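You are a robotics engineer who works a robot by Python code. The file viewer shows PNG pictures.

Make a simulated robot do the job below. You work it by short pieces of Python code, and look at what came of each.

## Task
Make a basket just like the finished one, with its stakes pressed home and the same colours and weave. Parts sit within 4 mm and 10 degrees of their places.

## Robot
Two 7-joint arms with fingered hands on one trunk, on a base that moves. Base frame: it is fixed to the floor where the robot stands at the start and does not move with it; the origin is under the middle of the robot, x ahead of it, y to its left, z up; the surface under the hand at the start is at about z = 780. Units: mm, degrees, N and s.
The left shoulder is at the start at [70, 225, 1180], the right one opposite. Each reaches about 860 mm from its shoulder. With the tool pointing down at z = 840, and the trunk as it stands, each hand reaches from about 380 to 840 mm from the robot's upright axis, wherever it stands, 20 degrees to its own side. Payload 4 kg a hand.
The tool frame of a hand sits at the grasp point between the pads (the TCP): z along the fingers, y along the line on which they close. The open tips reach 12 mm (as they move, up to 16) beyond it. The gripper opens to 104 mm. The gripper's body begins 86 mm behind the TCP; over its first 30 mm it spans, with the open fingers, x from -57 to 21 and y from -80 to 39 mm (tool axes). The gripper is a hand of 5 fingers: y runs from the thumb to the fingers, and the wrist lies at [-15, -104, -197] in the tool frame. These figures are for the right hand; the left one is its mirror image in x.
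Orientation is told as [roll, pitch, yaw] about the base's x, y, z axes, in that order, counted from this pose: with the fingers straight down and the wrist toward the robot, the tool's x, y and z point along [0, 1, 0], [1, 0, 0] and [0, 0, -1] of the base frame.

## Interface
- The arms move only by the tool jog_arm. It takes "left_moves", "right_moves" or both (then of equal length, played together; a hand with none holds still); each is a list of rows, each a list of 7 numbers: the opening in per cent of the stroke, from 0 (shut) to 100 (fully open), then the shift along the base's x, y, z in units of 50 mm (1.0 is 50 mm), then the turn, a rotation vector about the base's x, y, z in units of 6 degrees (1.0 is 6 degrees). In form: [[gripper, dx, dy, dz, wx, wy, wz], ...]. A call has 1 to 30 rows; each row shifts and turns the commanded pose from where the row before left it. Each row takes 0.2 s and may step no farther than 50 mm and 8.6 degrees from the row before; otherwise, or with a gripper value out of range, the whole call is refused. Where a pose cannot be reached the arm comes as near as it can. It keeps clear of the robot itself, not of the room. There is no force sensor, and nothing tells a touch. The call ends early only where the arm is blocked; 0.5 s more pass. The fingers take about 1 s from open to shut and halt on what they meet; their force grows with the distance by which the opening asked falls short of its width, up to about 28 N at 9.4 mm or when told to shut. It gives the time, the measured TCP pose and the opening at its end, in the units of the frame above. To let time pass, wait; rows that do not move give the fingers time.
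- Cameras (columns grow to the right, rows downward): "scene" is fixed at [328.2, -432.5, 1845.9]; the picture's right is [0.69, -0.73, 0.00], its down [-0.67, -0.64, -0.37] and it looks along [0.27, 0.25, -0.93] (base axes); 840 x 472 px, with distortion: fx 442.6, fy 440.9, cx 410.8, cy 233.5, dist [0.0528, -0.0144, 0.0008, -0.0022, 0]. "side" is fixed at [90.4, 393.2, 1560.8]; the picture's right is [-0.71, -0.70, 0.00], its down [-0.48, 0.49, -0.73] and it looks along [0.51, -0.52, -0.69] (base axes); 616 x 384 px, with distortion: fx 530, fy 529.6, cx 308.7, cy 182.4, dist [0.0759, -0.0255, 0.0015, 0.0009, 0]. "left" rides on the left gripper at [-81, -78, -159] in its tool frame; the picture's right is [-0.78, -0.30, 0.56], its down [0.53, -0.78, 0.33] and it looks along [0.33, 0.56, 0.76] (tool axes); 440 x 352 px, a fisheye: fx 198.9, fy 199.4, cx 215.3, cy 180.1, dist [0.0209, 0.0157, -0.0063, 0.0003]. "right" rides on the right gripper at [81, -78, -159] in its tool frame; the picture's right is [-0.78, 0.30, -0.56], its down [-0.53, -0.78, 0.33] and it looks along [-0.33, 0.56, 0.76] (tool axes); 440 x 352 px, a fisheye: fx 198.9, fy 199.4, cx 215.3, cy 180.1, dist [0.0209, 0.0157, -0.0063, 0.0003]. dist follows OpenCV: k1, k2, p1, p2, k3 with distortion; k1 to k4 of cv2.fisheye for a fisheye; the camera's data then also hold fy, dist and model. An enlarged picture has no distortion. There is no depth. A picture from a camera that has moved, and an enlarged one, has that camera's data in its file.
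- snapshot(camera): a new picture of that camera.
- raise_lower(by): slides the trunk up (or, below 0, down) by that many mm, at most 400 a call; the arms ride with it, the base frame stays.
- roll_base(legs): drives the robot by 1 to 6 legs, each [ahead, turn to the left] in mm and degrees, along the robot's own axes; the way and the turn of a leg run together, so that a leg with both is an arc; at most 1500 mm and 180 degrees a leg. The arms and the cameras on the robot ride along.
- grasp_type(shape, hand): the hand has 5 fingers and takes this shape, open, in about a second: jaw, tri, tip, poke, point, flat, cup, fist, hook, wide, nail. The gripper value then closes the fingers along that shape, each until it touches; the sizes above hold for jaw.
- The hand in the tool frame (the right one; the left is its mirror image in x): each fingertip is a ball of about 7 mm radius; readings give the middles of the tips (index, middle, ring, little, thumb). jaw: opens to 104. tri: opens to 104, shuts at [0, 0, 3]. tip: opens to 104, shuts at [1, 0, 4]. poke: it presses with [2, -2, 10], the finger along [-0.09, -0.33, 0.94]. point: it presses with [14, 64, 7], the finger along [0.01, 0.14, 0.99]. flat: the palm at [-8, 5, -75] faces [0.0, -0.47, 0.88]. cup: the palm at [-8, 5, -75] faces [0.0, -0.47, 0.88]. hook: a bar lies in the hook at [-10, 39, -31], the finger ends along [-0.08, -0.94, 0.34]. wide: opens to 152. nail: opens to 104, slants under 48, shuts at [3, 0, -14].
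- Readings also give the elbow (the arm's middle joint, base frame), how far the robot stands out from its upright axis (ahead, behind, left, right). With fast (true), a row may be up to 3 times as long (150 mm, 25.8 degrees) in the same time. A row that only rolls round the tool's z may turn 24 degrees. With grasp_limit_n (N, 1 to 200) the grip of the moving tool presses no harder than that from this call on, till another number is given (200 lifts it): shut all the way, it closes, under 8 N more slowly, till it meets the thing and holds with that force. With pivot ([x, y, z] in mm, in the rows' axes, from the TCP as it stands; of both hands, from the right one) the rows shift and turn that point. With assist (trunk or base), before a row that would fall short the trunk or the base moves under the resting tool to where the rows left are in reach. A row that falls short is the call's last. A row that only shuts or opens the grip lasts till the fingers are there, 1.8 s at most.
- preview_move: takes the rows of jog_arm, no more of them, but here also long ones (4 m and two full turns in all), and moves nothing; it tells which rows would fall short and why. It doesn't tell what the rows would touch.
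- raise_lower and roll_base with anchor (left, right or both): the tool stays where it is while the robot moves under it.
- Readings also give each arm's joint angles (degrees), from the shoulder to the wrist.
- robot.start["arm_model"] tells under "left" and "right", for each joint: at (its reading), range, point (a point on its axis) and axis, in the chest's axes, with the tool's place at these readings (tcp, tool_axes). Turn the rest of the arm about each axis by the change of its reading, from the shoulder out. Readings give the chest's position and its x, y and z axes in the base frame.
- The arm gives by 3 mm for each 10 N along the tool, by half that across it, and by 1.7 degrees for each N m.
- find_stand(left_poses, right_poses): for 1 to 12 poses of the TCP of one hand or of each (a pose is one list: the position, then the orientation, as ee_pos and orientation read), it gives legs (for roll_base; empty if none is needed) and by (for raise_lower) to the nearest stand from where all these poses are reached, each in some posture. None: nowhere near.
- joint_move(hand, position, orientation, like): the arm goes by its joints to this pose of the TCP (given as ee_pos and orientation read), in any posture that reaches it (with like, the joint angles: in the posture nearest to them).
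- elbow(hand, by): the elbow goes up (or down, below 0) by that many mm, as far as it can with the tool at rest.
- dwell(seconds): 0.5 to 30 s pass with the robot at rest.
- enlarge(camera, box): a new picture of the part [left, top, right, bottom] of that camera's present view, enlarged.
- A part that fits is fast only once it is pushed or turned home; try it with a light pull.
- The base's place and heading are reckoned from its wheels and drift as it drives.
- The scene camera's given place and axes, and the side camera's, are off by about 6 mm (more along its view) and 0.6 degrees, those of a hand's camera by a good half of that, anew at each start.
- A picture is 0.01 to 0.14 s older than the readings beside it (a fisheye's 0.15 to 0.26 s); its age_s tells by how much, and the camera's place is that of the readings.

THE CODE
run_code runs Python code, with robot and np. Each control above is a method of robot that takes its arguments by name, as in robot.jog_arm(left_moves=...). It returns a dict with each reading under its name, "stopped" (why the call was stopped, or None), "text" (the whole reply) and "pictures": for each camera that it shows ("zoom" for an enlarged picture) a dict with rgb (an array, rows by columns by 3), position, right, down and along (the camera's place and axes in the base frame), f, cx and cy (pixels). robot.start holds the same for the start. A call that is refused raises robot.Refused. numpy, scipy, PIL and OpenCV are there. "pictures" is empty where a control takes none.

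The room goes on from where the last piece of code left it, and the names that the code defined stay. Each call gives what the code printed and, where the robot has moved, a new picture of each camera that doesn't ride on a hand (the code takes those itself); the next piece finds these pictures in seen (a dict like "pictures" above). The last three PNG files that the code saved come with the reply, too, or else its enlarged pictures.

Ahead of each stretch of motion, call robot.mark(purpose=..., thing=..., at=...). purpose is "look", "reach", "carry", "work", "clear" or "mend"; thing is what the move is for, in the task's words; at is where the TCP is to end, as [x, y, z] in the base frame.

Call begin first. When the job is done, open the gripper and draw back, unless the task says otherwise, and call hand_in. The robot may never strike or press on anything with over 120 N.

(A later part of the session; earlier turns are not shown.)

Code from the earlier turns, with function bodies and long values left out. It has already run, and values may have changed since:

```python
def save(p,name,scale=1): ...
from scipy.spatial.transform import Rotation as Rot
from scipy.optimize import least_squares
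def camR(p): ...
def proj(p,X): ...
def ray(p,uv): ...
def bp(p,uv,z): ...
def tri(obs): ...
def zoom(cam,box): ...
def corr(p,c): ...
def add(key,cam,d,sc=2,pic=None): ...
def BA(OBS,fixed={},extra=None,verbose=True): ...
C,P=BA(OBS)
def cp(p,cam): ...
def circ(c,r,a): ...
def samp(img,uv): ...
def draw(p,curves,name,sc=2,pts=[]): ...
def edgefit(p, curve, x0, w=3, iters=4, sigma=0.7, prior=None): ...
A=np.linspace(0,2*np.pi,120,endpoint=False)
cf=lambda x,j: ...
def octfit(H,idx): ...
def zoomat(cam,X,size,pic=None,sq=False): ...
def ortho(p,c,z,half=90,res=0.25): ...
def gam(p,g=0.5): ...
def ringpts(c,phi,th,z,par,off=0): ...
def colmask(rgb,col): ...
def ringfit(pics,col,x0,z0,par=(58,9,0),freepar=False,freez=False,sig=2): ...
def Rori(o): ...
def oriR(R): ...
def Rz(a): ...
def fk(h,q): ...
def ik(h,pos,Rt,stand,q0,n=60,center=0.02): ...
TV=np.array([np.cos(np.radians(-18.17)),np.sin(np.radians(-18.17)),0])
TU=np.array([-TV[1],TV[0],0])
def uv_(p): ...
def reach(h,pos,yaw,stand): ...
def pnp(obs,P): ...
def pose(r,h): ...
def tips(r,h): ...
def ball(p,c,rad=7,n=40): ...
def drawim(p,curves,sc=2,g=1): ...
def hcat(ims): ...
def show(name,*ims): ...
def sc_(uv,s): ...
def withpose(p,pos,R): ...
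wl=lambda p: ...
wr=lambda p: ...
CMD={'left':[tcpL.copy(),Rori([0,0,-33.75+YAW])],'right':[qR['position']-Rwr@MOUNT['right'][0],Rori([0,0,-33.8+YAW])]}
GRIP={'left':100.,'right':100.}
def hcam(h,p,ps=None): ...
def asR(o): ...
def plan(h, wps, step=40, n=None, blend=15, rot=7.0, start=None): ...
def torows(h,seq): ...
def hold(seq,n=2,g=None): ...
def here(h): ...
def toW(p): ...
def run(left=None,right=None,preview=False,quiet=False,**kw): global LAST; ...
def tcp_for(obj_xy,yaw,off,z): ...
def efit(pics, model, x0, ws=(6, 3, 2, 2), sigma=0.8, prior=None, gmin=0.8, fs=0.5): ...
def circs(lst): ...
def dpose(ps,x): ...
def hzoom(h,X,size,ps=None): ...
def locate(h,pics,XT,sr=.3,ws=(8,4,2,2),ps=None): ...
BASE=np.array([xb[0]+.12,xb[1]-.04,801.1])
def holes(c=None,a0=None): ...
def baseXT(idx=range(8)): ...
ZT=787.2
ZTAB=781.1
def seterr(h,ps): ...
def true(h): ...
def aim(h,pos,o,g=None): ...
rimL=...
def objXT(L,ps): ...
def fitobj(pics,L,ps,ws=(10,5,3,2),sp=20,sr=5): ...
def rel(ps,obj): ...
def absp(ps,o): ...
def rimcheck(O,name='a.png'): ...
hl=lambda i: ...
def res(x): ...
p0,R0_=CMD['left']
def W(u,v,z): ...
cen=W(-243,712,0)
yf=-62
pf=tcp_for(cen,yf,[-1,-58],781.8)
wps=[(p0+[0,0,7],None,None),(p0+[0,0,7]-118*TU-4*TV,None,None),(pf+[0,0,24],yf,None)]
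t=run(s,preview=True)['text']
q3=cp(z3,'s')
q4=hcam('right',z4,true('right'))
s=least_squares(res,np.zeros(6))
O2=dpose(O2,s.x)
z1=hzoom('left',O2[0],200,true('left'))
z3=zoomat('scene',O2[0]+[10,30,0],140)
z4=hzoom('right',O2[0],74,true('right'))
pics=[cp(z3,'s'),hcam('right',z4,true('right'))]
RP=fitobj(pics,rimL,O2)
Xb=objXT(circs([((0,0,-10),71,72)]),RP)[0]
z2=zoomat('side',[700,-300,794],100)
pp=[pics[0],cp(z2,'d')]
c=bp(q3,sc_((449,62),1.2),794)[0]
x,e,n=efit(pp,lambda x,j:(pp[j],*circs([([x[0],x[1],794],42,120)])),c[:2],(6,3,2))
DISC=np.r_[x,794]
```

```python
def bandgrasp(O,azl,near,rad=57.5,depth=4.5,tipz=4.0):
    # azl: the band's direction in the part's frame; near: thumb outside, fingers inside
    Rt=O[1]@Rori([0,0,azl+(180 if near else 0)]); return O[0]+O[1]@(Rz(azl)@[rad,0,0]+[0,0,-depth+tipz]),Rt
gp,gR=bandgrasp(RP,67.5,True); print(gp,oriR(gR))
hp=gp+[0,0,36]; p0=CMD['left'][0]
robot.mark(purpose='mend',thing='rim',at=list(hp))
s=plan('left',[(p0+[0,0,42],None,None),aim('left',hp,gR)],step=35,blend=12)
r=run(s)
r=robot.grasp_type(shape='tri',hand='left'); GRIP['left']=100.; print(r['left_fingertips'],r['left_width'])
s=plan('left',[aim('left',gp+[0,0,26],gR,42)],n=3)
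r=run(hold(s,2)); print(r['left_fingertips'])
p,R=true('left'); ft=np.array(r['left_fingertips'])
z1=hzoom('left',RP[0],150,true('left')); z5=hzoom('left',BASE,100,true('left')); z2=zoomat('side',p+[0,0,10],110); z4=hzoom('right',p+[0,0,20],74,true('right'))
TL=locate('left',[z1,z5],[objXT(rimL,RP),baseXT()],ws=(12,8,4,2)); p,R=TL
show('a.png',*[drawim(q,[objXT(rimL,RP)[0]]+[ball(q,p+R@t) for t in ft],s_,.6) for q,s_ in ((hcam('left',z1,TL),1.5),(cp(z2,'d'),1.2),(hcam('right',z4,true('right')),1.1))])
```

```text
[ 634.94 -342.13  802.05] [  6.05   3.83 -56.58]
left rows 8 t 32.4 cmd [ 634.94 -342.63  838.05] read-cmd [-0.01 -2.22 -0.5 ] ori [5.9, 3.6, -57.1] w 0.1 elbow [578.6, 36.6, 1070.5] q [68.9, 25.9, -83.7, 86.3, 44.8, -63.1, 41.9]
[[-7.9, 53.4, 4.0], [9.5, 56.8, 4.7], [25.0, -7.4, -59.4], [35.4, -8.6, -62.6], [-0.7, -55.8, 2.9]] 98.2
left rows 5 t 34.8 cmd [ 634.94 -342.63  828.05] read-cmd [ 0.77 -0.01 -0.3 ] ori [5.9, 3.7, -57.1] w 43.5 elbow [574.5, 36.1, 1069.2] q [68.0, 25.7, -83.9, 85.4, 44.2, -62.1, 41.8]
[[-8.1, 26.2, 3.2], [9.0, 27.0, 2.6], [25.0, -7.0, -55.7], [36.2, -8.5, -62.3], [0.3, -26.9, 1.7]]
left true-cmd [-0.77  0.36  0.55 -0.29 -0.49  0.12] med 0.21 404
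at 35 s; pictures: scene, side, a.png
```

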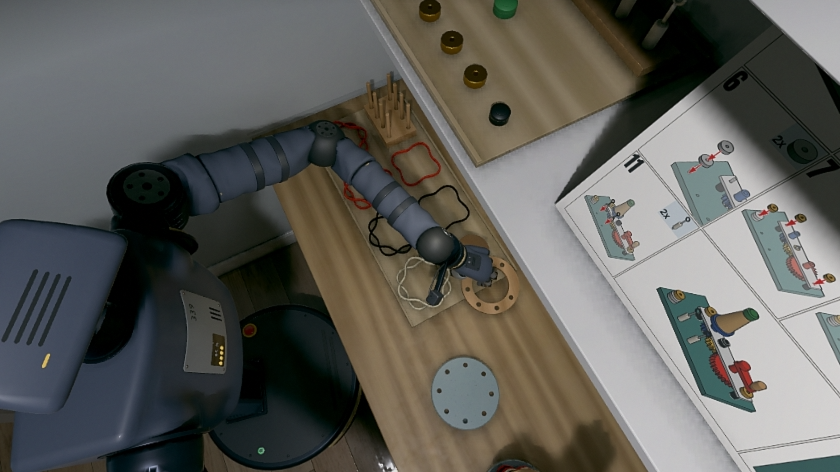

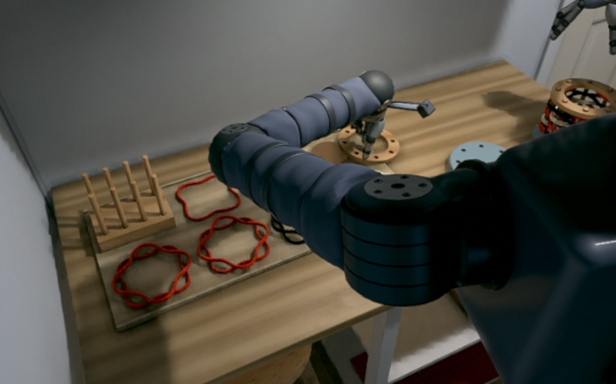

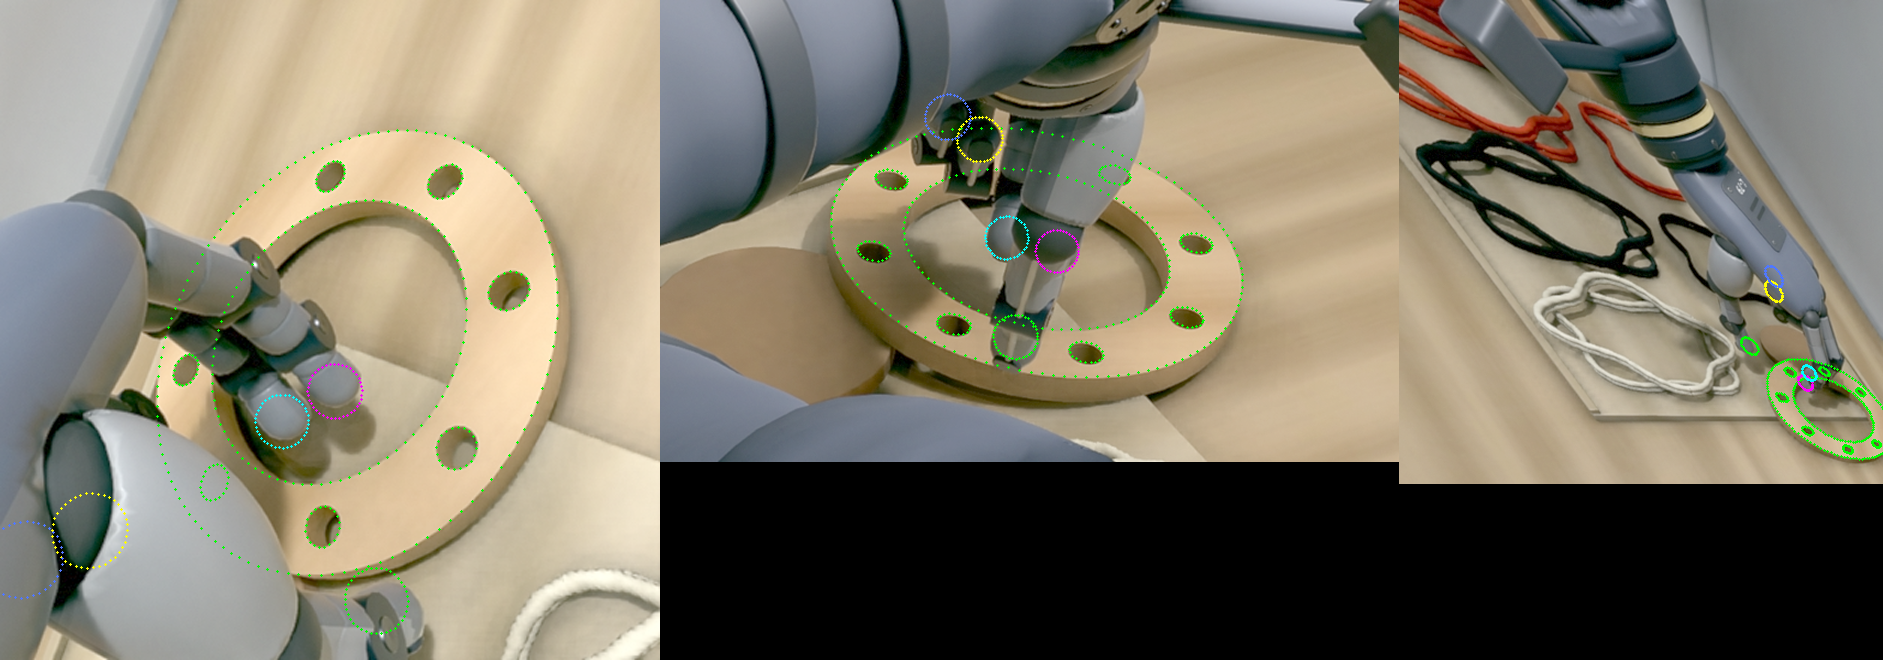

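```python
seterr('left',TL)
gp,gR=bandgrasp(RP,67.5,True,rad=58,depth=4.5,tipz=2.8)
robot.mark(purpose='mend',thing='rim',at=list(gp))
s=plan('left',[aim('left',gp,gR)],n=3)
s=s+[(s[-1][0],s[-1][1],0.)]*2
r=run(s,grasp_limit_n=14); print(r['left_fingertips'])
HELD=rel(true('left'),RP)
p0,R0_=CMD['left']
s=[(p0+[0,0,dz],R0_,0.) for dz in (4,10,16,16)]
r=run(s); print(r['left_fingertips'])
RP,TL=rimcheck(absp(true('left'),HELD))
print('tilt in hand',Rot.from_matrix(rel(TL,RP)[1]@HELD[1].T).as_rotvec(degrees=True))
```

```text
left rows 5 t 37.7 cmd [ 635.5  -341.94  800.34] read-cmd [ 0.52 -1.6   0.51] ori [5.7, 4.3, -57.2] w 21.1 elbow [572.2, 35.7, 1061.1] q [66.6, 24.7, -85.8, 82.4, 43.5, -59.0, 41.9]
[[-8.3, 17.6, 4.5], [10.0, 17.1, 2.9], [23.4, -7.0, -61.3], [35.5, -8.8, -66.8], [-1.1, -16.3, 3.3]]
left rows 4 t 38.9 cmd [ 635.5  -341.94  816.34] read-cmd [ 0.11 -0.71 -0.59] ori [5.9, 4.5, -57.1] w 21.0 elbow [577.1, 36.1, 1067.4] q [67.8, 25.1, -85.1, 83.9, 44.8, -61.1, 41.6]
[[-8.0, 17.1, 2.5], [9.0, 17.9, 3.8], [24.4, -4.3, -65.5], [37.7, -5.3, -69.6], [0.5, -16.2, 3.7]]
obj delta [-3.42 -2.99 -3.78  1.48  2.23 -7.55] med 0.37 861
left true-cmd [-1.55  0.31  0.23  0.12 -0.24  0.17] med 0.15 356
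tips z [811.97 812.41 884.42 889.97 814.18] r [42.33 43.46 61.98 67.98 75.57]
in tool [-4.16 59.24  0.76] world [ 663.08 -393.06  810.93] [ 3.93 -6.83 47.76]
tilt in hand [ 1.16 -0.53  7.82]
at 39 s; pictures: scene, side, a.png
```

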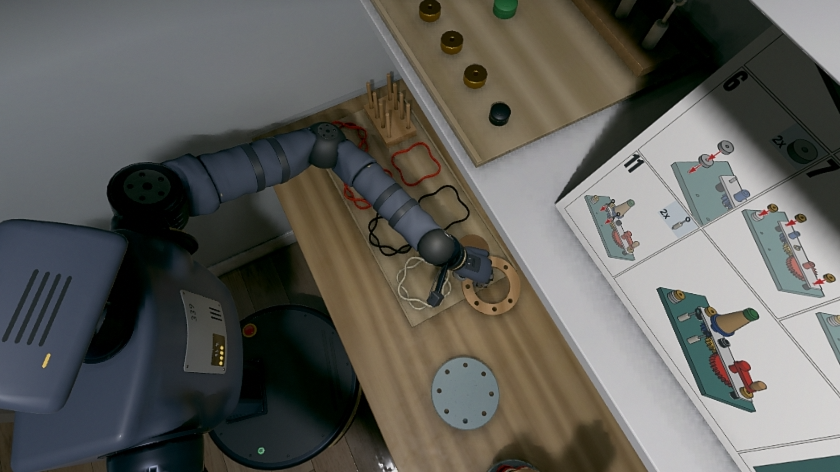

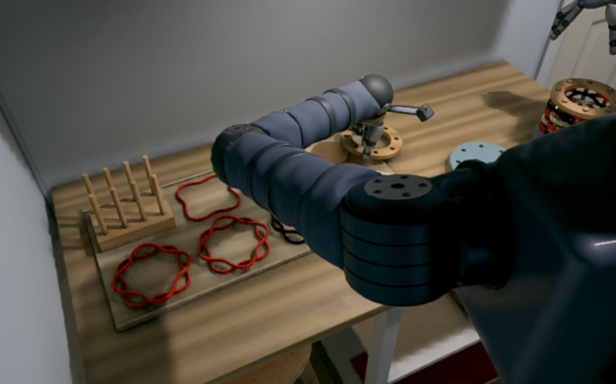

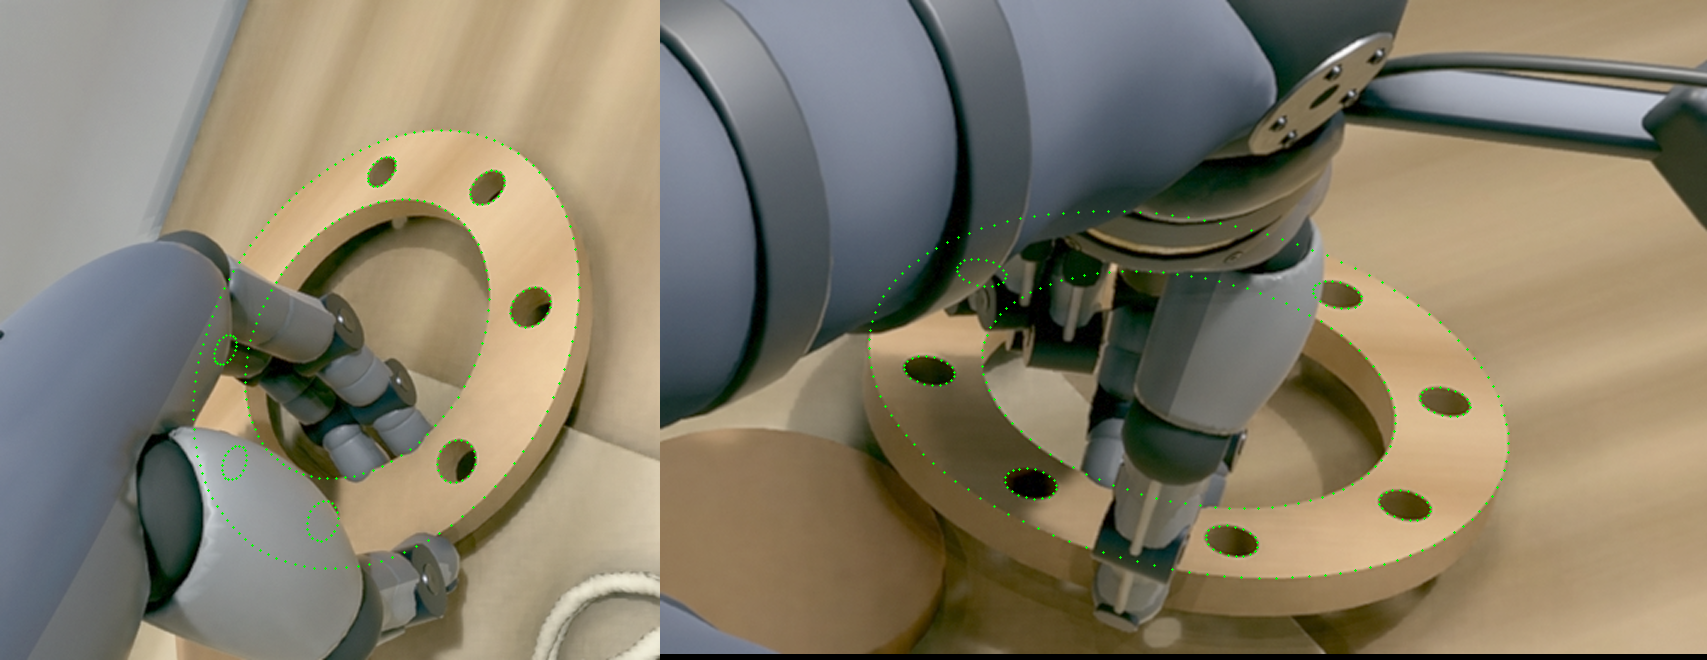

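```python
seterr('left',TL); HELD=rel(TL,RP)
def tool_for(O,held): Rt=O[1]@held[1].T; return O[0]-Rt@held[0],Rt
goal=(W(-243,712,ZTAB+10.3),Rz(47.8)); gp,gR=tool_for(goal,HELD); print(gp,oriR(gR))
robot.mark(purpose='carry',thing='rim',at=list(gp))
p0=CMD['left'][0]
s=plan('left',[aim('left',np.r_[gp[:2],p0[2]-3],gR),aim('left',gp+[0,0,4],gR)],step=25,blend=6)
s+=plan('left',[aim('left',gp,gR)],n=1,start=s[-1])
r=run(hold(s,1))
print(r['left_fingertips'])
RP,TL=rimcheck(goal)
```

```text
[ 571.84 -401.02  790.95] [  0.45  -1.2  -56.88]
left rows 9 t 41.2 cmd [ 573.39 -401.34  790.72] read-cmd [-0.29 -2.21 -0.17] ori [0.0, -1.3, -57.4] w 20.6 elbow [553.4, -0.9, 1034.6] q [62.4, 17.7, -84.9, 82.5, 34.7, -56.5, 52.3]
[[-8.2, 18.2, 3.7], [9.0, 17.9, 3.8], [24.8, -4.7, -65.9], [37.7, -5.3, -69.6], [0.5, -16.2, 3.7]]
obj delta [ 1.13 -0.58 -0.39  1.32 -0.66  1.21] med 0.22 835
left true-cmd [-1.39 -0.47  0.88 -0.16 -0.1   0.33] med 0.22 408
tips z [788.31 788.25 857.45 861.17 787.52] r [41.58 43.41 71.55 78.09 75.8 ]
in tool [-3.4  59.56  1.99] world [ 601.85 -453.49  791.01] [ 0.39 -1.43 49.  ]
at 41 s; pictures: scene, side, a.png
```

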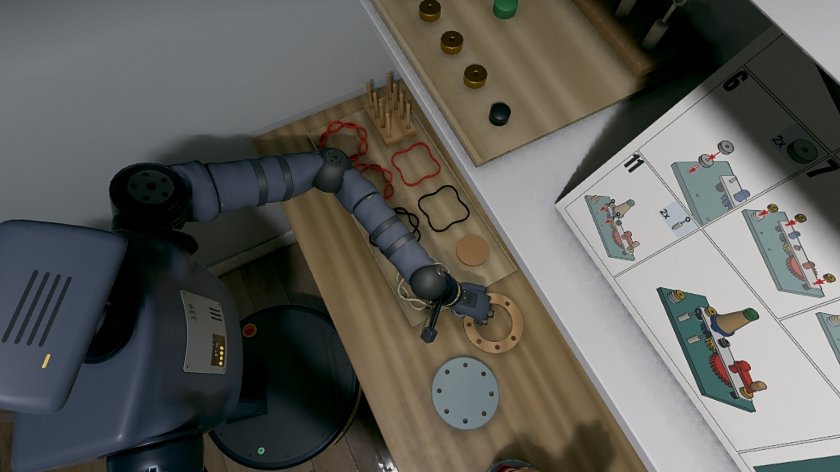

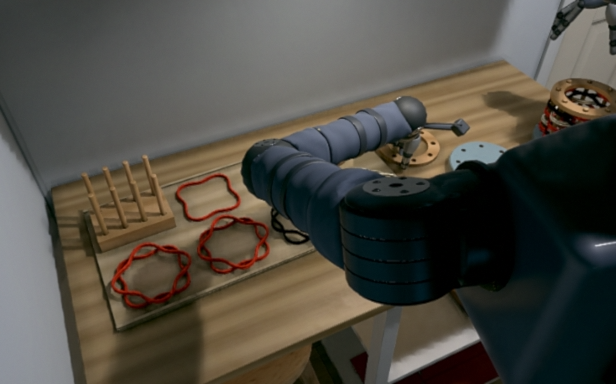

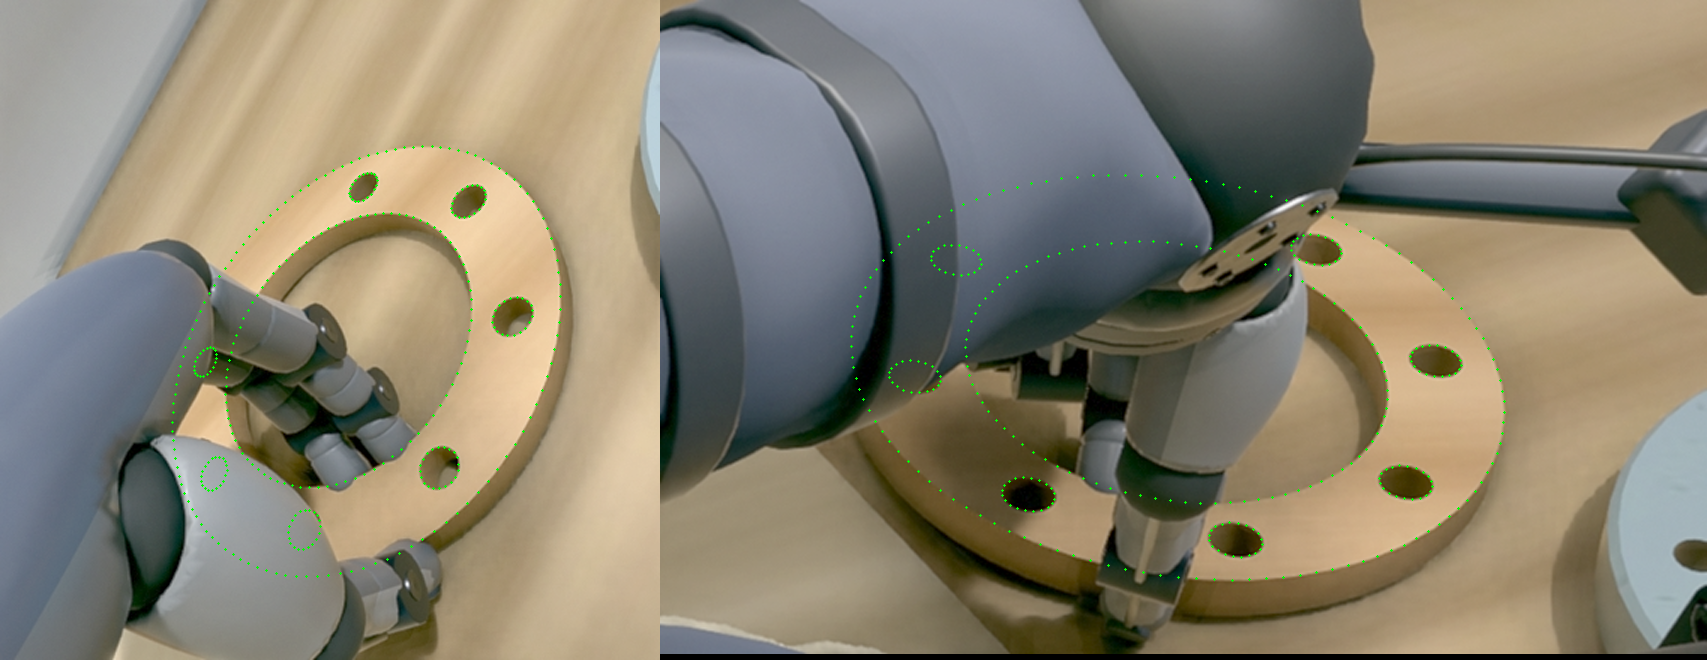

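```python
seterr('left',TL); RIMP=RP
p0,R0_=CMD['left']
robot.mark(purpose='clear',thing='rim',at=list(p0+[0,0,30]))
s=[(p0,R0_,36.)]+[(p0+[0,0,12],R0_,36.),(p0+[3,3,30],R0_,38.)]
run(s)
hp=np.r_[DISC[:2],818]
robot.mark(purpose='reach',thing='floor disc',at=list(hp))
s=plan('left',[((p0+hp)/2+[0,0,32],None,80),aim('left',hp,-50,94)],step=40)
r=run(hold(s,1)); print(r['left_fingertips'])
z3=zoomat('scene',RIMP[0],140); z4=hzoom('right',RIMP[0],90,true('right')); z2=zoomat('side',RIMP[0],100)
pics=[cp(z3,'s'),hcam('right',z4,true('right')),cp(z2,'d')]
RIMP=fitobj(pics,rimL,RIMP); print(RIMP[0],Rot.from_matrix(RIMP[1]).as_euler('xyz',degrees=True))
z1=hzoom('left',DISC,120,true('left')); z5=hzoom('left',BASE,100,true('left')); z6=hzoom('left',RIMP[0],130,true('left'))
TL=locate('left',[z5,z6],[baseXT(),objXT(rimL,RIMP)]); q=hcam('left',z1,TL)
z4=hzoom('right',DISC,60,true('right')); pp=[q,hcam('right',z4,true('right'))]
x,e,n=efit(pp,lambda x,j:(pp[j],*circs([([x[0],x[1],x[2]],x[3],120)])),[*DISC,42],(6,3,2)); print('disc',x,e,n)
show('a.png',drawim(q,[circ(x,x[3],A),circ([x[0],x[1],ZT],x[3],A)],1.5,.7),drawim(pp[1],[circ(x,x[3],A),circ([x[0],x[1],ZT],x[3],A)],1.5,.7))
```

```text
left rows 3 t 43.1 cmd [ 576.39 -398.34  820.72] read-cmd [-1.23 -0.99 -0.27] ori [0.1, -1.4, -57.3] w 41.3 elbow [561.3, 5.3, 1045.6] q [64.5, 19.3, -83.3, 86.1, 36.9, -59.7, 51.5]
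left rows 8 t 44.8 cmd [ 708.14 -299.83  817.12] read-cmd [2.05 1.11 0.33] ori [-0.1, 0.0, -50.9] w 97.0 elbow [581.8, 84.2, 1065.8] q [66.0, 34.0, -81.4, 80.3, 49.3, -50.4, 38.4]
[[-8.8, 54.2, 2.6], [8.2, 56.0, 5.1], [25.6, -6.8, -55.8], [36.7, -8.0, -61.9], [0.1, -56.6, 2.2]]
obj delta [ 1.21 -0.38 -1.83 -1.33  0.65 -0.73] med 0.29 1049
[ 603.06 -453.86  789.17] [-0.01 -0.   48.27]
left true-cmd [-1.58  0.78  1.49 -0.17 -0.04 -0.04] med 0.13 372
disc [ 706.44 -299.38  794.8    41.81] 0.32 199
at 45 s; pictures: scene, side, a.png
```

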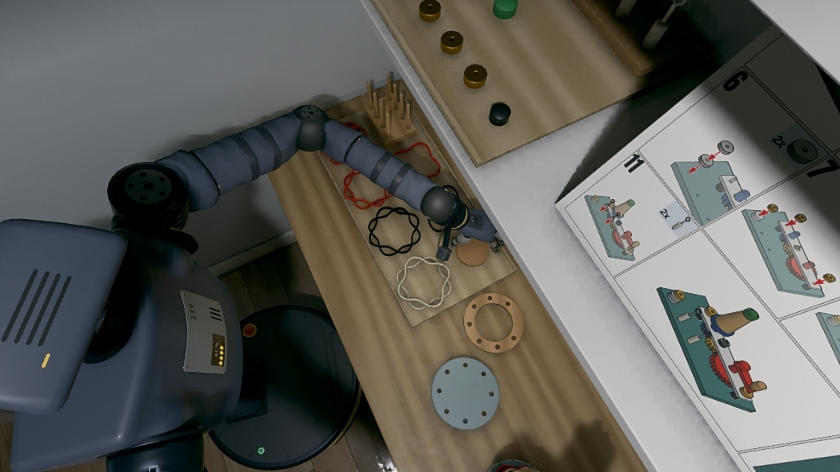

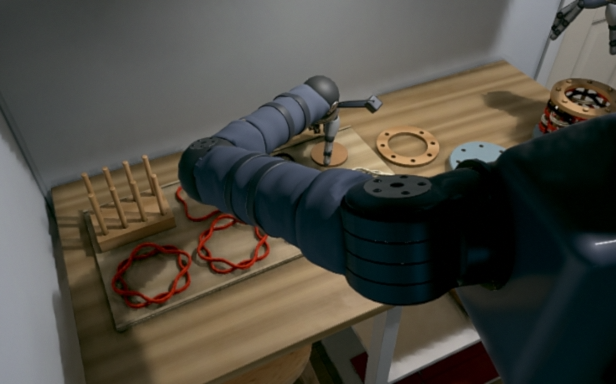

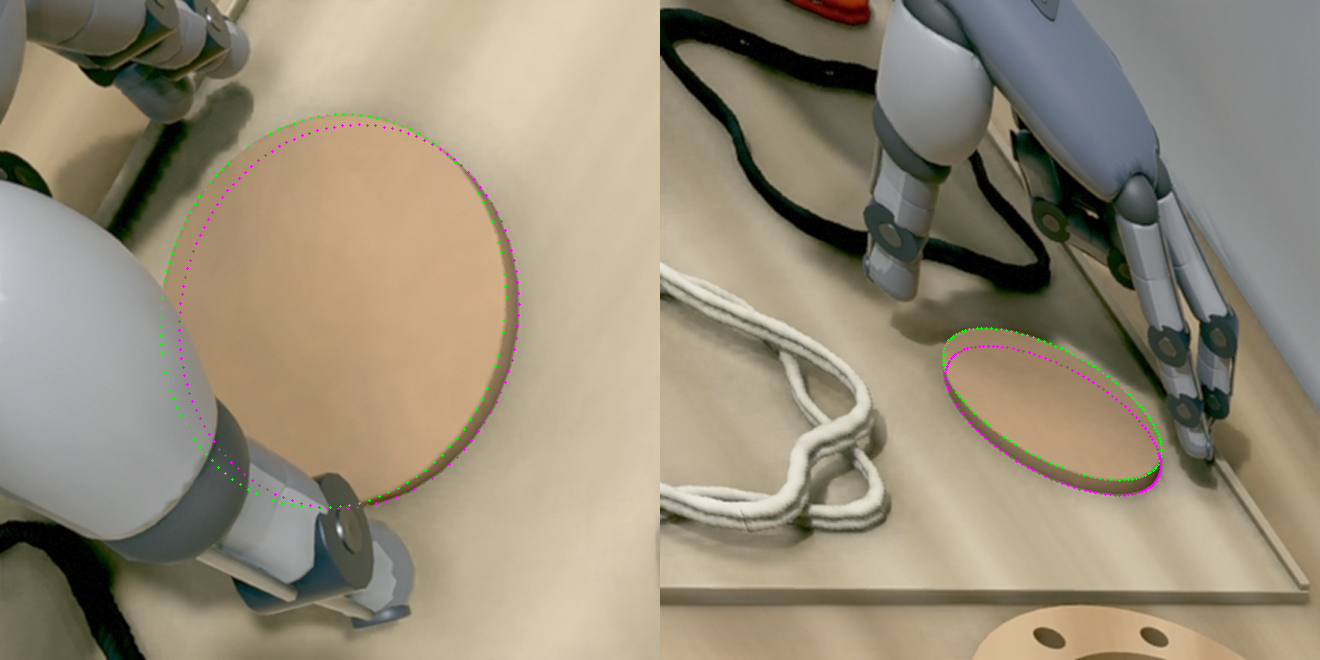

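```python
ZT=788.0; ZTAB=780.1
seterr('left',TL); DISC=np.array([706.5,-299.5,794.4])
gp=np.r_[DISC[:2],799.3]
robot.mark(purpose='reach',thing='floor disc',at=list(gp))
s=plan('left',[aim('left',gp,-50,94)],n=3)
s=s+[(s[-1][0],s[-1][1],0.)]*2
r=run(s,grasp_limit_n=10); print(r['left_fingertips'])
p0,R0_=CMD['left']
robot.mark(purpose='carry',thing='floor disc',at=list(p0+[0,0,24]))
s=[(p0+[0,0,dz],R0_,0.) for dz in (3,8,16,24,24)]
r=run(s); print(r['left_fingertips'])
z1=hzoom('left',DISC+[0,0,24],120,true('left'));z4=hzoom('right',DISC+[0,0,20],60,true('right'))
show('a.png',drawim(hcam('left',z1,true('left')),[circ(DISC+[0,0,24],41.8,A)],1.5,.7),drawim(hcam('right',z4,true('right')),[circ(DISC+[0,0,24],41.8,A)],1.5,.7))
```

```text
left rows 5 t 47.3 cmd [ 708.08 -300.28  797.81] read-cmd [ 1.03 -0.45  1.14] ori [-0.1, 0.1, -50.5] w 79.8 elbow [575.8, 79.0, 1060.8] q [64.1, 33.1, -81.6, 78.7, 47.0, -48.8, 39.5]
[[-8.7, 51.4, 4.7], [8.9, 48.3, 4.0], [24.9, -6.8, -58.2], [35.9, -7.5, -64.8], [-1.8, -42.9, 2.6]]
left rows 5 t 48.7 cmd [ 708.08 -300.28  821.81] read-cmd [ 0.23 -0.86  0.64] ori [-0.1, 0.2, -50.5] w 79.9 elbow [580.2, 83.7, 1068.5] q [65.8, 34.0, -80.6, 81.2, 48.5, -51.8, 39.3]
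[[-7.3, 48.5, 5.7], [8.5, 47.0, 4.1], [25.1, -4.7, -66.3], [36.6, -6.2, -71.1], [-0.4, -42.6, 2.7]]
at 49 s; pictures: scene, side, a.png
```

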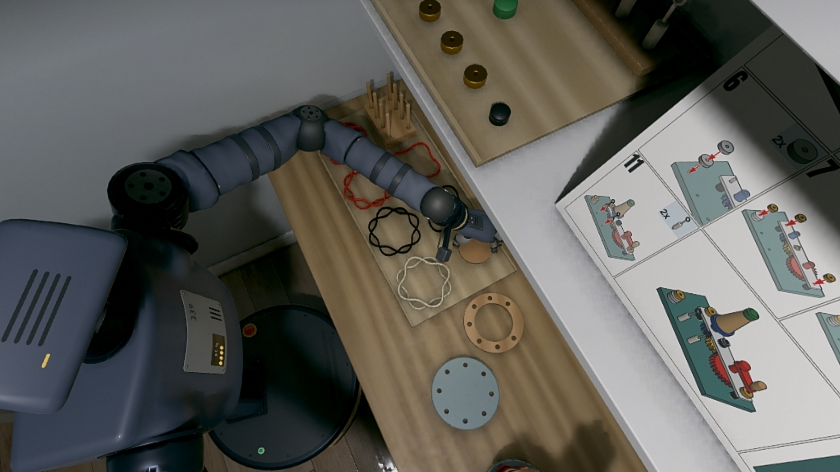

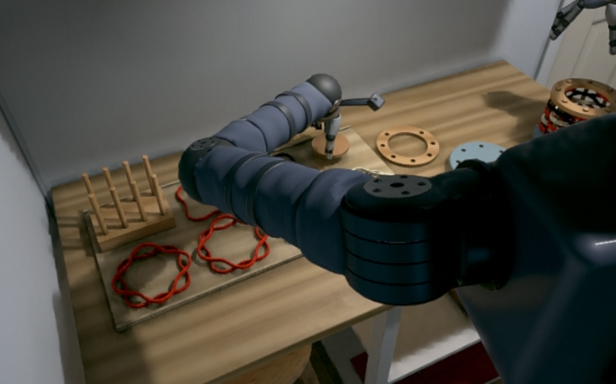

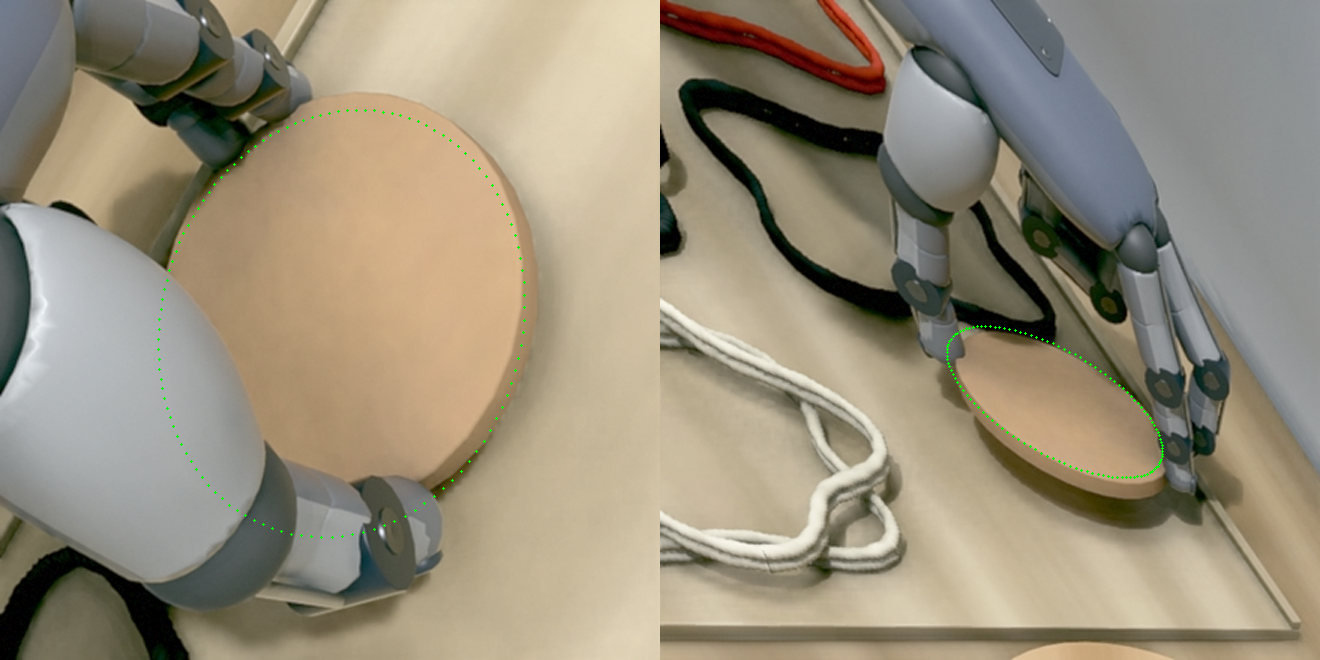

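```python
discL=circs([((0,0,0),41.8,120)])
TL=true('left')
pp=[hcam('left',z1,TL),hcam('right',z4,true('right'))]
DP=fitobj(pp,discL,(DISC+[0,0,24]+asR(-50)@[0,3,0],np.eye(3)),ws=(8,5,3,2)); HELD=rel(TL,DP); print(HELD[0])
goal=(BASE+[0,0,6.4+14],np.eye(3)); gp,gR=tool_for(goal,(HELD[0],asR(-50).T)); print(gp,oriR(gR))
robot.mark(purpose='carry',thing='floor disc',at=list(gp))
p0=CMD['left'][0]
s=plan('left',[(p0+(gp-p0)*.15+[0,0,18],None,None),(gp+(p0-gp)*.12+[0,0,14],None,None),aim('left',gp,gR)],step=38)
r=run(hold(s,1)); print(r['left_fingertips'])
def basepics(h,size=130): return hzoom(h,BASE,size,true(h))
z5=basepics('left',170); z6=hzoom('left',RIMP[0],110,true('left')); z3=zoomat('scene',BASE,140); z4=basepics('right',74)
TL=locate('left',[z5,z6],[baseXT(),objXT(rimL,RIMP)])
pp=[hcam('left',z5,TL),hcam('right',z4,true('right')),cp(z3,'s')]
DP=fitobj(pp,discL,absp(TL,HELD),ws=(8,5,3,2)); print(DP[0]-BASE,Rot.from_matrix(DP[1]).as_euler('xyz',degrees=True))
show('a.png',*[drawim(q,[objXT(discL,DP)[0],baseXT()[0]],s_,.8) for q,s_ in zip(pp,(1.3,1.3,.8))])
```

```text
obj delta [-0.92 -1.49  0.38  0.23  0.7  -2.17] med 0.43 186
[-1.66  3.55  4.52]
[ 435.23 -502.78  826.02] [  0.   0. -50.]
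left rows 13 t 51.6 cmd [ 436.81 -503.56  824.53] read-cmd [ 2.84 -0.77 -0.08] ori [0.0, 0.2, -50.5] w 79.9 elbow [479.7, -123.1, 1039.8] q [63.8, -7.1, -85.9, 72.2, 29.3, -72.6, 67.7]
[[-7.3, 48.5, 5.7], [8.5, 47.0, 4.1], [25.1, -4.7, -66.3], [36.6, -6.2, -71.1], [-0.4, -42.6, 2.7]]
left true-cmd [ 0.22 -0.31  0.28 -0.22 -0.18  0.26] med 0.29 219
obj delta [-0.18  0.07  0.75 -0.08  0.27 -0.06] med 0.36 228
[ 1.66 -1.03 19.94] [ 0.08  0.84 -1.93]
at 52 s; pictures: scene, side, a.png
```

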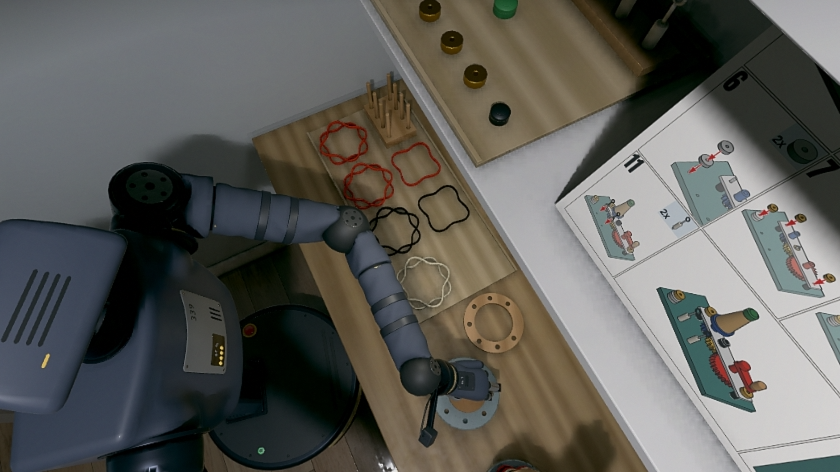

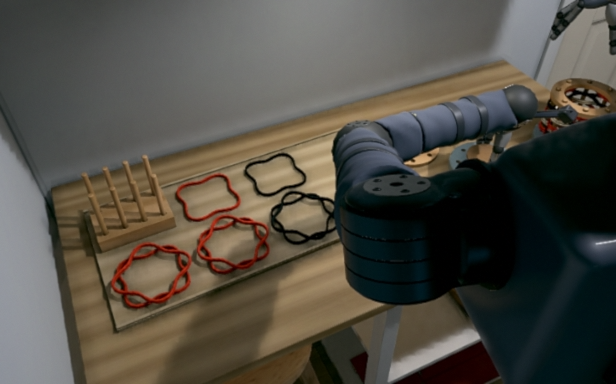

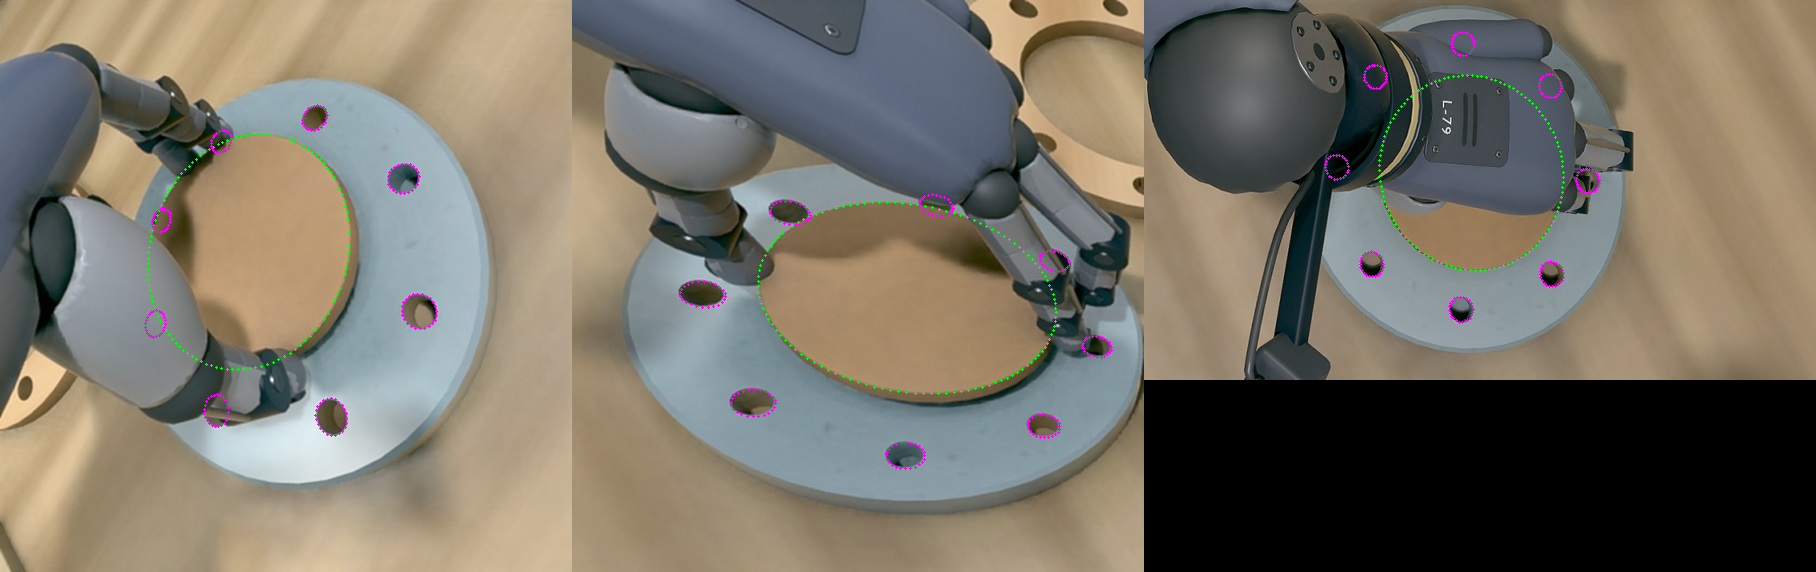

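```python
seterr('left',TL)
p0,R0_=CMD['left']; d=BASE+[0,0,6.5]-DP[0]
robot.mark(purpose='carry',thing='floor disc',at=list(p0+d))
s=[(p0+d*[1,1,.55],R0_,0.),(p0+d*[1,1,.9],R0_,0.),(p0+d,R0_,0.),(p0+d,R0_,0.)]
run(s)
robot.mark(purpose='clear',thing='floor disc',at=list(p0+d+[0,0,40]))
s=[(p0+d,R0_,92.),(p0+d+[0,0,12],R0_,92.),(p0+d+[4,8,40],R0_,92.)]
r=run(s)
z3=zoomat('scene',BASE,140); z4=basepics('right',74)
TR=locate('right',[z4,hzoom('right',RIMP[0],80,true('right'))],[baseXT(),objXT(rimL,RIMP)]); seterr('right',TR)
pp=[hcam('right',z4,TR),cp(z3,'s')]
DP=fitobj(pp,discL,(BASE+[0,0,6.4],np.eye(3)),ws=(6,3,2)); print('disc off',DP[0]-BASE)
show('a.png',*[drawim(q,[objXT(discL,DP)[0],baseXT()[0]],s_,.8) for q,s_ in zip(pp,(1.3,1.2))])
STAND=(88.,-56.,-33.15,1179.)
def simq(h,seq,q):
    out=[]; Rb=Rz(STAND[2]); o=np.array([STAND[0],STAND[1],STAND[3]]); q=np.array(q,float)
    for pos,Rt,g in seq:
        pt=Rb.T@(pos-o); Rt=Rb.T@Rt
        for it in range(12):
            p,R,pts,axs=fk(h,q); e=np.r_[pt-p,200*Rot.from_matrix(Rt@R.T).as_rotvec()]; J=np.r_[np.cross(axs,p-pts).T,200*axs.T]
            q=q+np.degrees(.6*J.T@np.linalg.solve(J@J.T+4*np.eye(6),e))
        out.append((q.copy(),Rb@fk(h,q)[2][3]+o))
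    return out
for n_ in ('N3','N0','F0'):
    for yw in (-18,-5):
        s=plan('left',[(P[n_]+[0,0,25],yw,None)]); o=simq('left',s,r['left_joint angles']); print(n_,yw,o[-1][0],uv_(o[-1][1]),o[-1][1][2],max(uv_(x[1])[0] for x in o))
print(simq('left',here('left'),r['left_joint angles']))
```

```text
left rows 4 t 52.4 cmd [ 435.15 -502.54  811.09] read-cmd [ 0.6  -2.23  1.06] ori [-0.2, -0.3, -50.5] w 79.9 elbow [478.6, -123.8, 1037.2] q [63.5, -7.2, -87.9, 71.7, 28.8, -71.0, 69.3]
left rows 3 t 54.3 cmd [ 439.15 -494.54  851.09] read-cmd [-1.19 -0.11 -0.24] ori [-0.1, -0.1, -50.3] w 94.9 elbow [492.1, -117.1, 1047.2] q [66.0, -5.1, -85.0, 77.4, 31.2, -76.0, 68.3]
right true-cmd [-1.84 -0.12  1.36  0.36 -0.07 -0.22] med 0.14 469
obj delta [-2.13  0.75 -1.13  4.64 -3.22 -0.4 ] med 0.3 159
disc off [-2.13  0.75  5.27]
N3 -18 [ 64.93  86.22 -70.76 102.63  64.4  -54.21  39.79] [480.32 349.76] 1167.7236938122924 480.31659656992616
N3 -5 [ 63.83  84.1  -69.   104.8   55.75 -62.86  57.08] [475.91 359.64] 1162.2509189085577 475.91154218713126
N0 -18 [ 64.3   92.3  -72.49  89.53  80.65 -45.98  17.29] [490.9  319.77] 1181.8412426861314 490.96110447004855
N0 -5 [ 63.08  91.62 -70.92  93.15  67.74 -51.22  39.15] [489.86 323.27] 1180.438614429089 489.86018746297094
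F0 -18 [ 67.08  81.08 -70.03  74.59  80.98 -49.95  10.62] [468.48 374.86] 1158.1087506214901 471.1701621562831
F0 -5 [ 66.19  80.63 -68.94  78.46  68.21 -54.06  31.9 ] [467.44 376.68] 1156.4214010446042 469.1044419421537
[(array([ 66.34,  -5.83, -84.83,  76.01,  31.63, -75.73,  67.59]), array([ 491.18, -114.11, 1049.8 ]))]
at 54 s; pictures: scene, side, a.png
```

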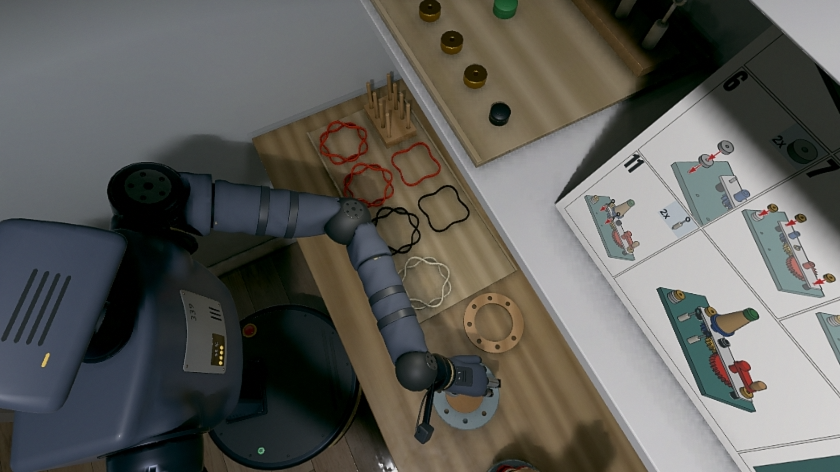

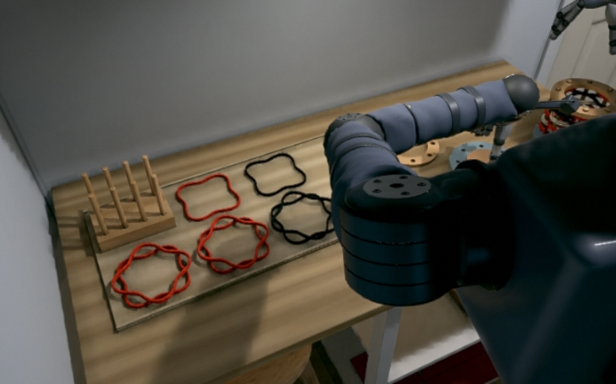

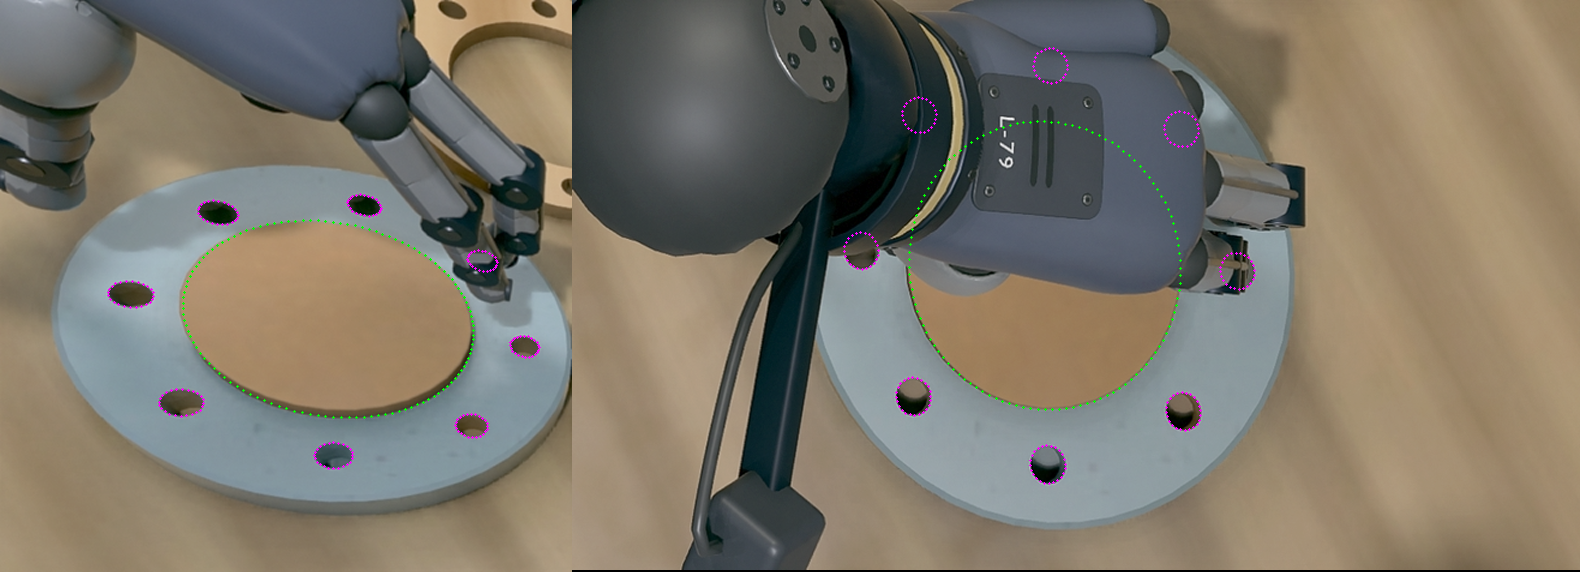

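```python
z5=basepics('left',150); TL=locate('left',[z5,hzoom('left',RIMP[0],110,true('left'))],[baseXT(),objXT(rimL,RIMP)]); seterr('left',TL)
pp=[hcam('left',z5,TL),cp(z3,'s')]
x,e,n=efit(pp,lambda x,j:(pp[j],*circs([([x[0],x[1],x[2]],41.8,120)])),[BASE[0]-2,BASE[1]+1,807.3],(3,2,1.5)); print('disc',x-BASE,e,n)
def simpath(p1,y1,p2,y2,q):
    s=plan('left',[(p2,y2,None)],start=(np.array(p1,float),asR(y1),0)); return simq('left',s,q)
print(simpath([708,-300,822],-50,[437,-503,824.5],-50,[65.8,34,-80.6,81.2,48.5,-51.8,39.3])[-1][0],'real 63.8,-7.1,-85.9,72.2,29.3,-72.6,67.7')
print(simpath([713,-353,808],-86.5,[629,-503.6,782],-62,[51.9,11.7,-35.1,52.8,55.8,-64.8,-38.1])[-1][0],'real 66.4,-6.6,-78.6,33.3,55.1,-42.1,16.7')
def postures(pos,yaw,stand,q3s=(-30,-40,-50,-60,-70,-85)):
    Rb=Rz(stand[2]); o=np.array([stand[0],stand[1],stand[3]]); pt=Rb.T@(np.array(pos)-o); Rt=Rb.T@asR(yaw); out=[]
    for q3 in q3s:
        def f(x):
            p,R,_,_=fk('left',np.r_[x[:2],q3,x[2:]]); return np.r_[p-pt,200*Rot.from_matrix(Rt@R.T).as_rotvec()]
        s=least_squares(f,[55,15,70,40,-75,30]); q=np.r_[s.x[:2],q3,s.x[2:]]; e=Rb@fk('left',q)[2][3]+o
        out.append((q,np.r_[uv_(e),e[2]]))
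    return out
for hd_ in (-33.15,-48):
    st=(88,-56,hd_,1179); print('heading',hd_)
    for nm,pos,yw in (('b3',[432,-565,930],-50),('b3',[432,-565,930],-75),('b4',[392,-544,930],-75),('N0',[826,182,930],-10),('N0',[826,182,930],15),('N3',[793,79,930],-10)):
        print(nm,yw,[(int(q[2]),int(q[1]),int(q[5]),int(e[0])) for q,e in postures(pos,yw,st)])
```

```text
left true-cmd [-2.88  0.03 -1.73 -0.32 -0.12  0.24] med 0.19 259
disc [-2.48  1.67  8.26] 0.32 176
[ 63.76  -7.72 -85.71  71.4   29.17 -72.4   67.27] real 63.8,-7.1,-85.9,72.2,29.3,-72.6,67.7
[ 57.89 -12.62 -42.82  31.14  26.85 -48.39   4.37] real 66.4,-6.6,-78.6,33.3,55.1,-42.1,16.7
heading -33.15
b3 -50 [(-30, -37, -81, -78), (-40, -31, -82, -62), (-50, -27, -82, -49), (-60, -23, -81, -37), (-70, -20, -78, -29), (-85, -18, -72, -24)]
b3 -75 [(-30, -31, -78, -58), (-40, -26, -77, -40), (-50, -21, -74, -25), (-60, -17, -71, -13), (-70, -15, -67, -4), (-85, -13, -59, 1)]
b4 -75 [(-30, -35, -83, -64), (-40, -28, -83, -42), (-50, -22, -81, -22), (-60, -17, -78, -6), (-70, -13, -73, 4), (-85, -11, -64, 11)]
N0 -10 [(-30, 93, -44, 488), (-40, 92, -45, 489), (-50, 92, -46, 489), (-60, 91, -46, 489), (-70, 91, -46, 490), (-85, 91, -47, 490)]
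N0 15 [(-30, 86, -65, 483), (-40, 87, -64, 483), (-50, 87, -64, 483), (-60, 87, -63, 483), (-70, 87, -63, 483), (-85, 88, -62, 483)]
N3 -10 [(-30, 80, -62, 475), (-40, 82, -61, 476), (-50, 83, -59, 477), (-60, 84, -58, 477), (-70, 84, -57, 477), (-85, 84, -56, 477)]
heading -48
b3 -50 [(-30, -19, -92, -83), (-40, -12, -93, -64), (-50, -6, -93, -49), (-60, -2, -90, -38), (-70, 0, -87, -31), (-85, 3, -80, -27)]
b3 -75 [(-30, -13, -87, -58), (-40, -6, -85, -38), (-50, 0, -82, -21), (-60, 3, -78, -9), (-70, 6, -73, -1), (-85, 9, -64, 2)]
b4 -75 [(-30, -17, -92, -63), (-40, -8, -91, -40), (-50, -2, -88, -22), (-60, 3, -83, -9), (-70, 6, -78, 0), (-85, 9, -69, 2)]
N0 -10 [(-30, 109, -42, 392), (-40, 118, -27, 372), (-50, 126, -9, 346), (-60, 131, 14, 321), (-70, 118, -17, 424), (-85, 115, -33, 454)]
N0 15 [(-30, 114, -48, 379), (-40, 123, -33, 355), (-50, 129, -16, 331), (-60, 119, -30, 407), (-70, 114, -41, 436), (-85, 112, -51, 454)]
N3 -10 [(-30, 120, -34, 363), (-40, 129, -17, 336), (-50, 123, -19, 382), (-60, 115, -32, 425), (-70, 111, -39, 441), (-85, 110, -47, 453)]
at 54 s; pictures: 216_zoom.png, 217_zoom.png
```

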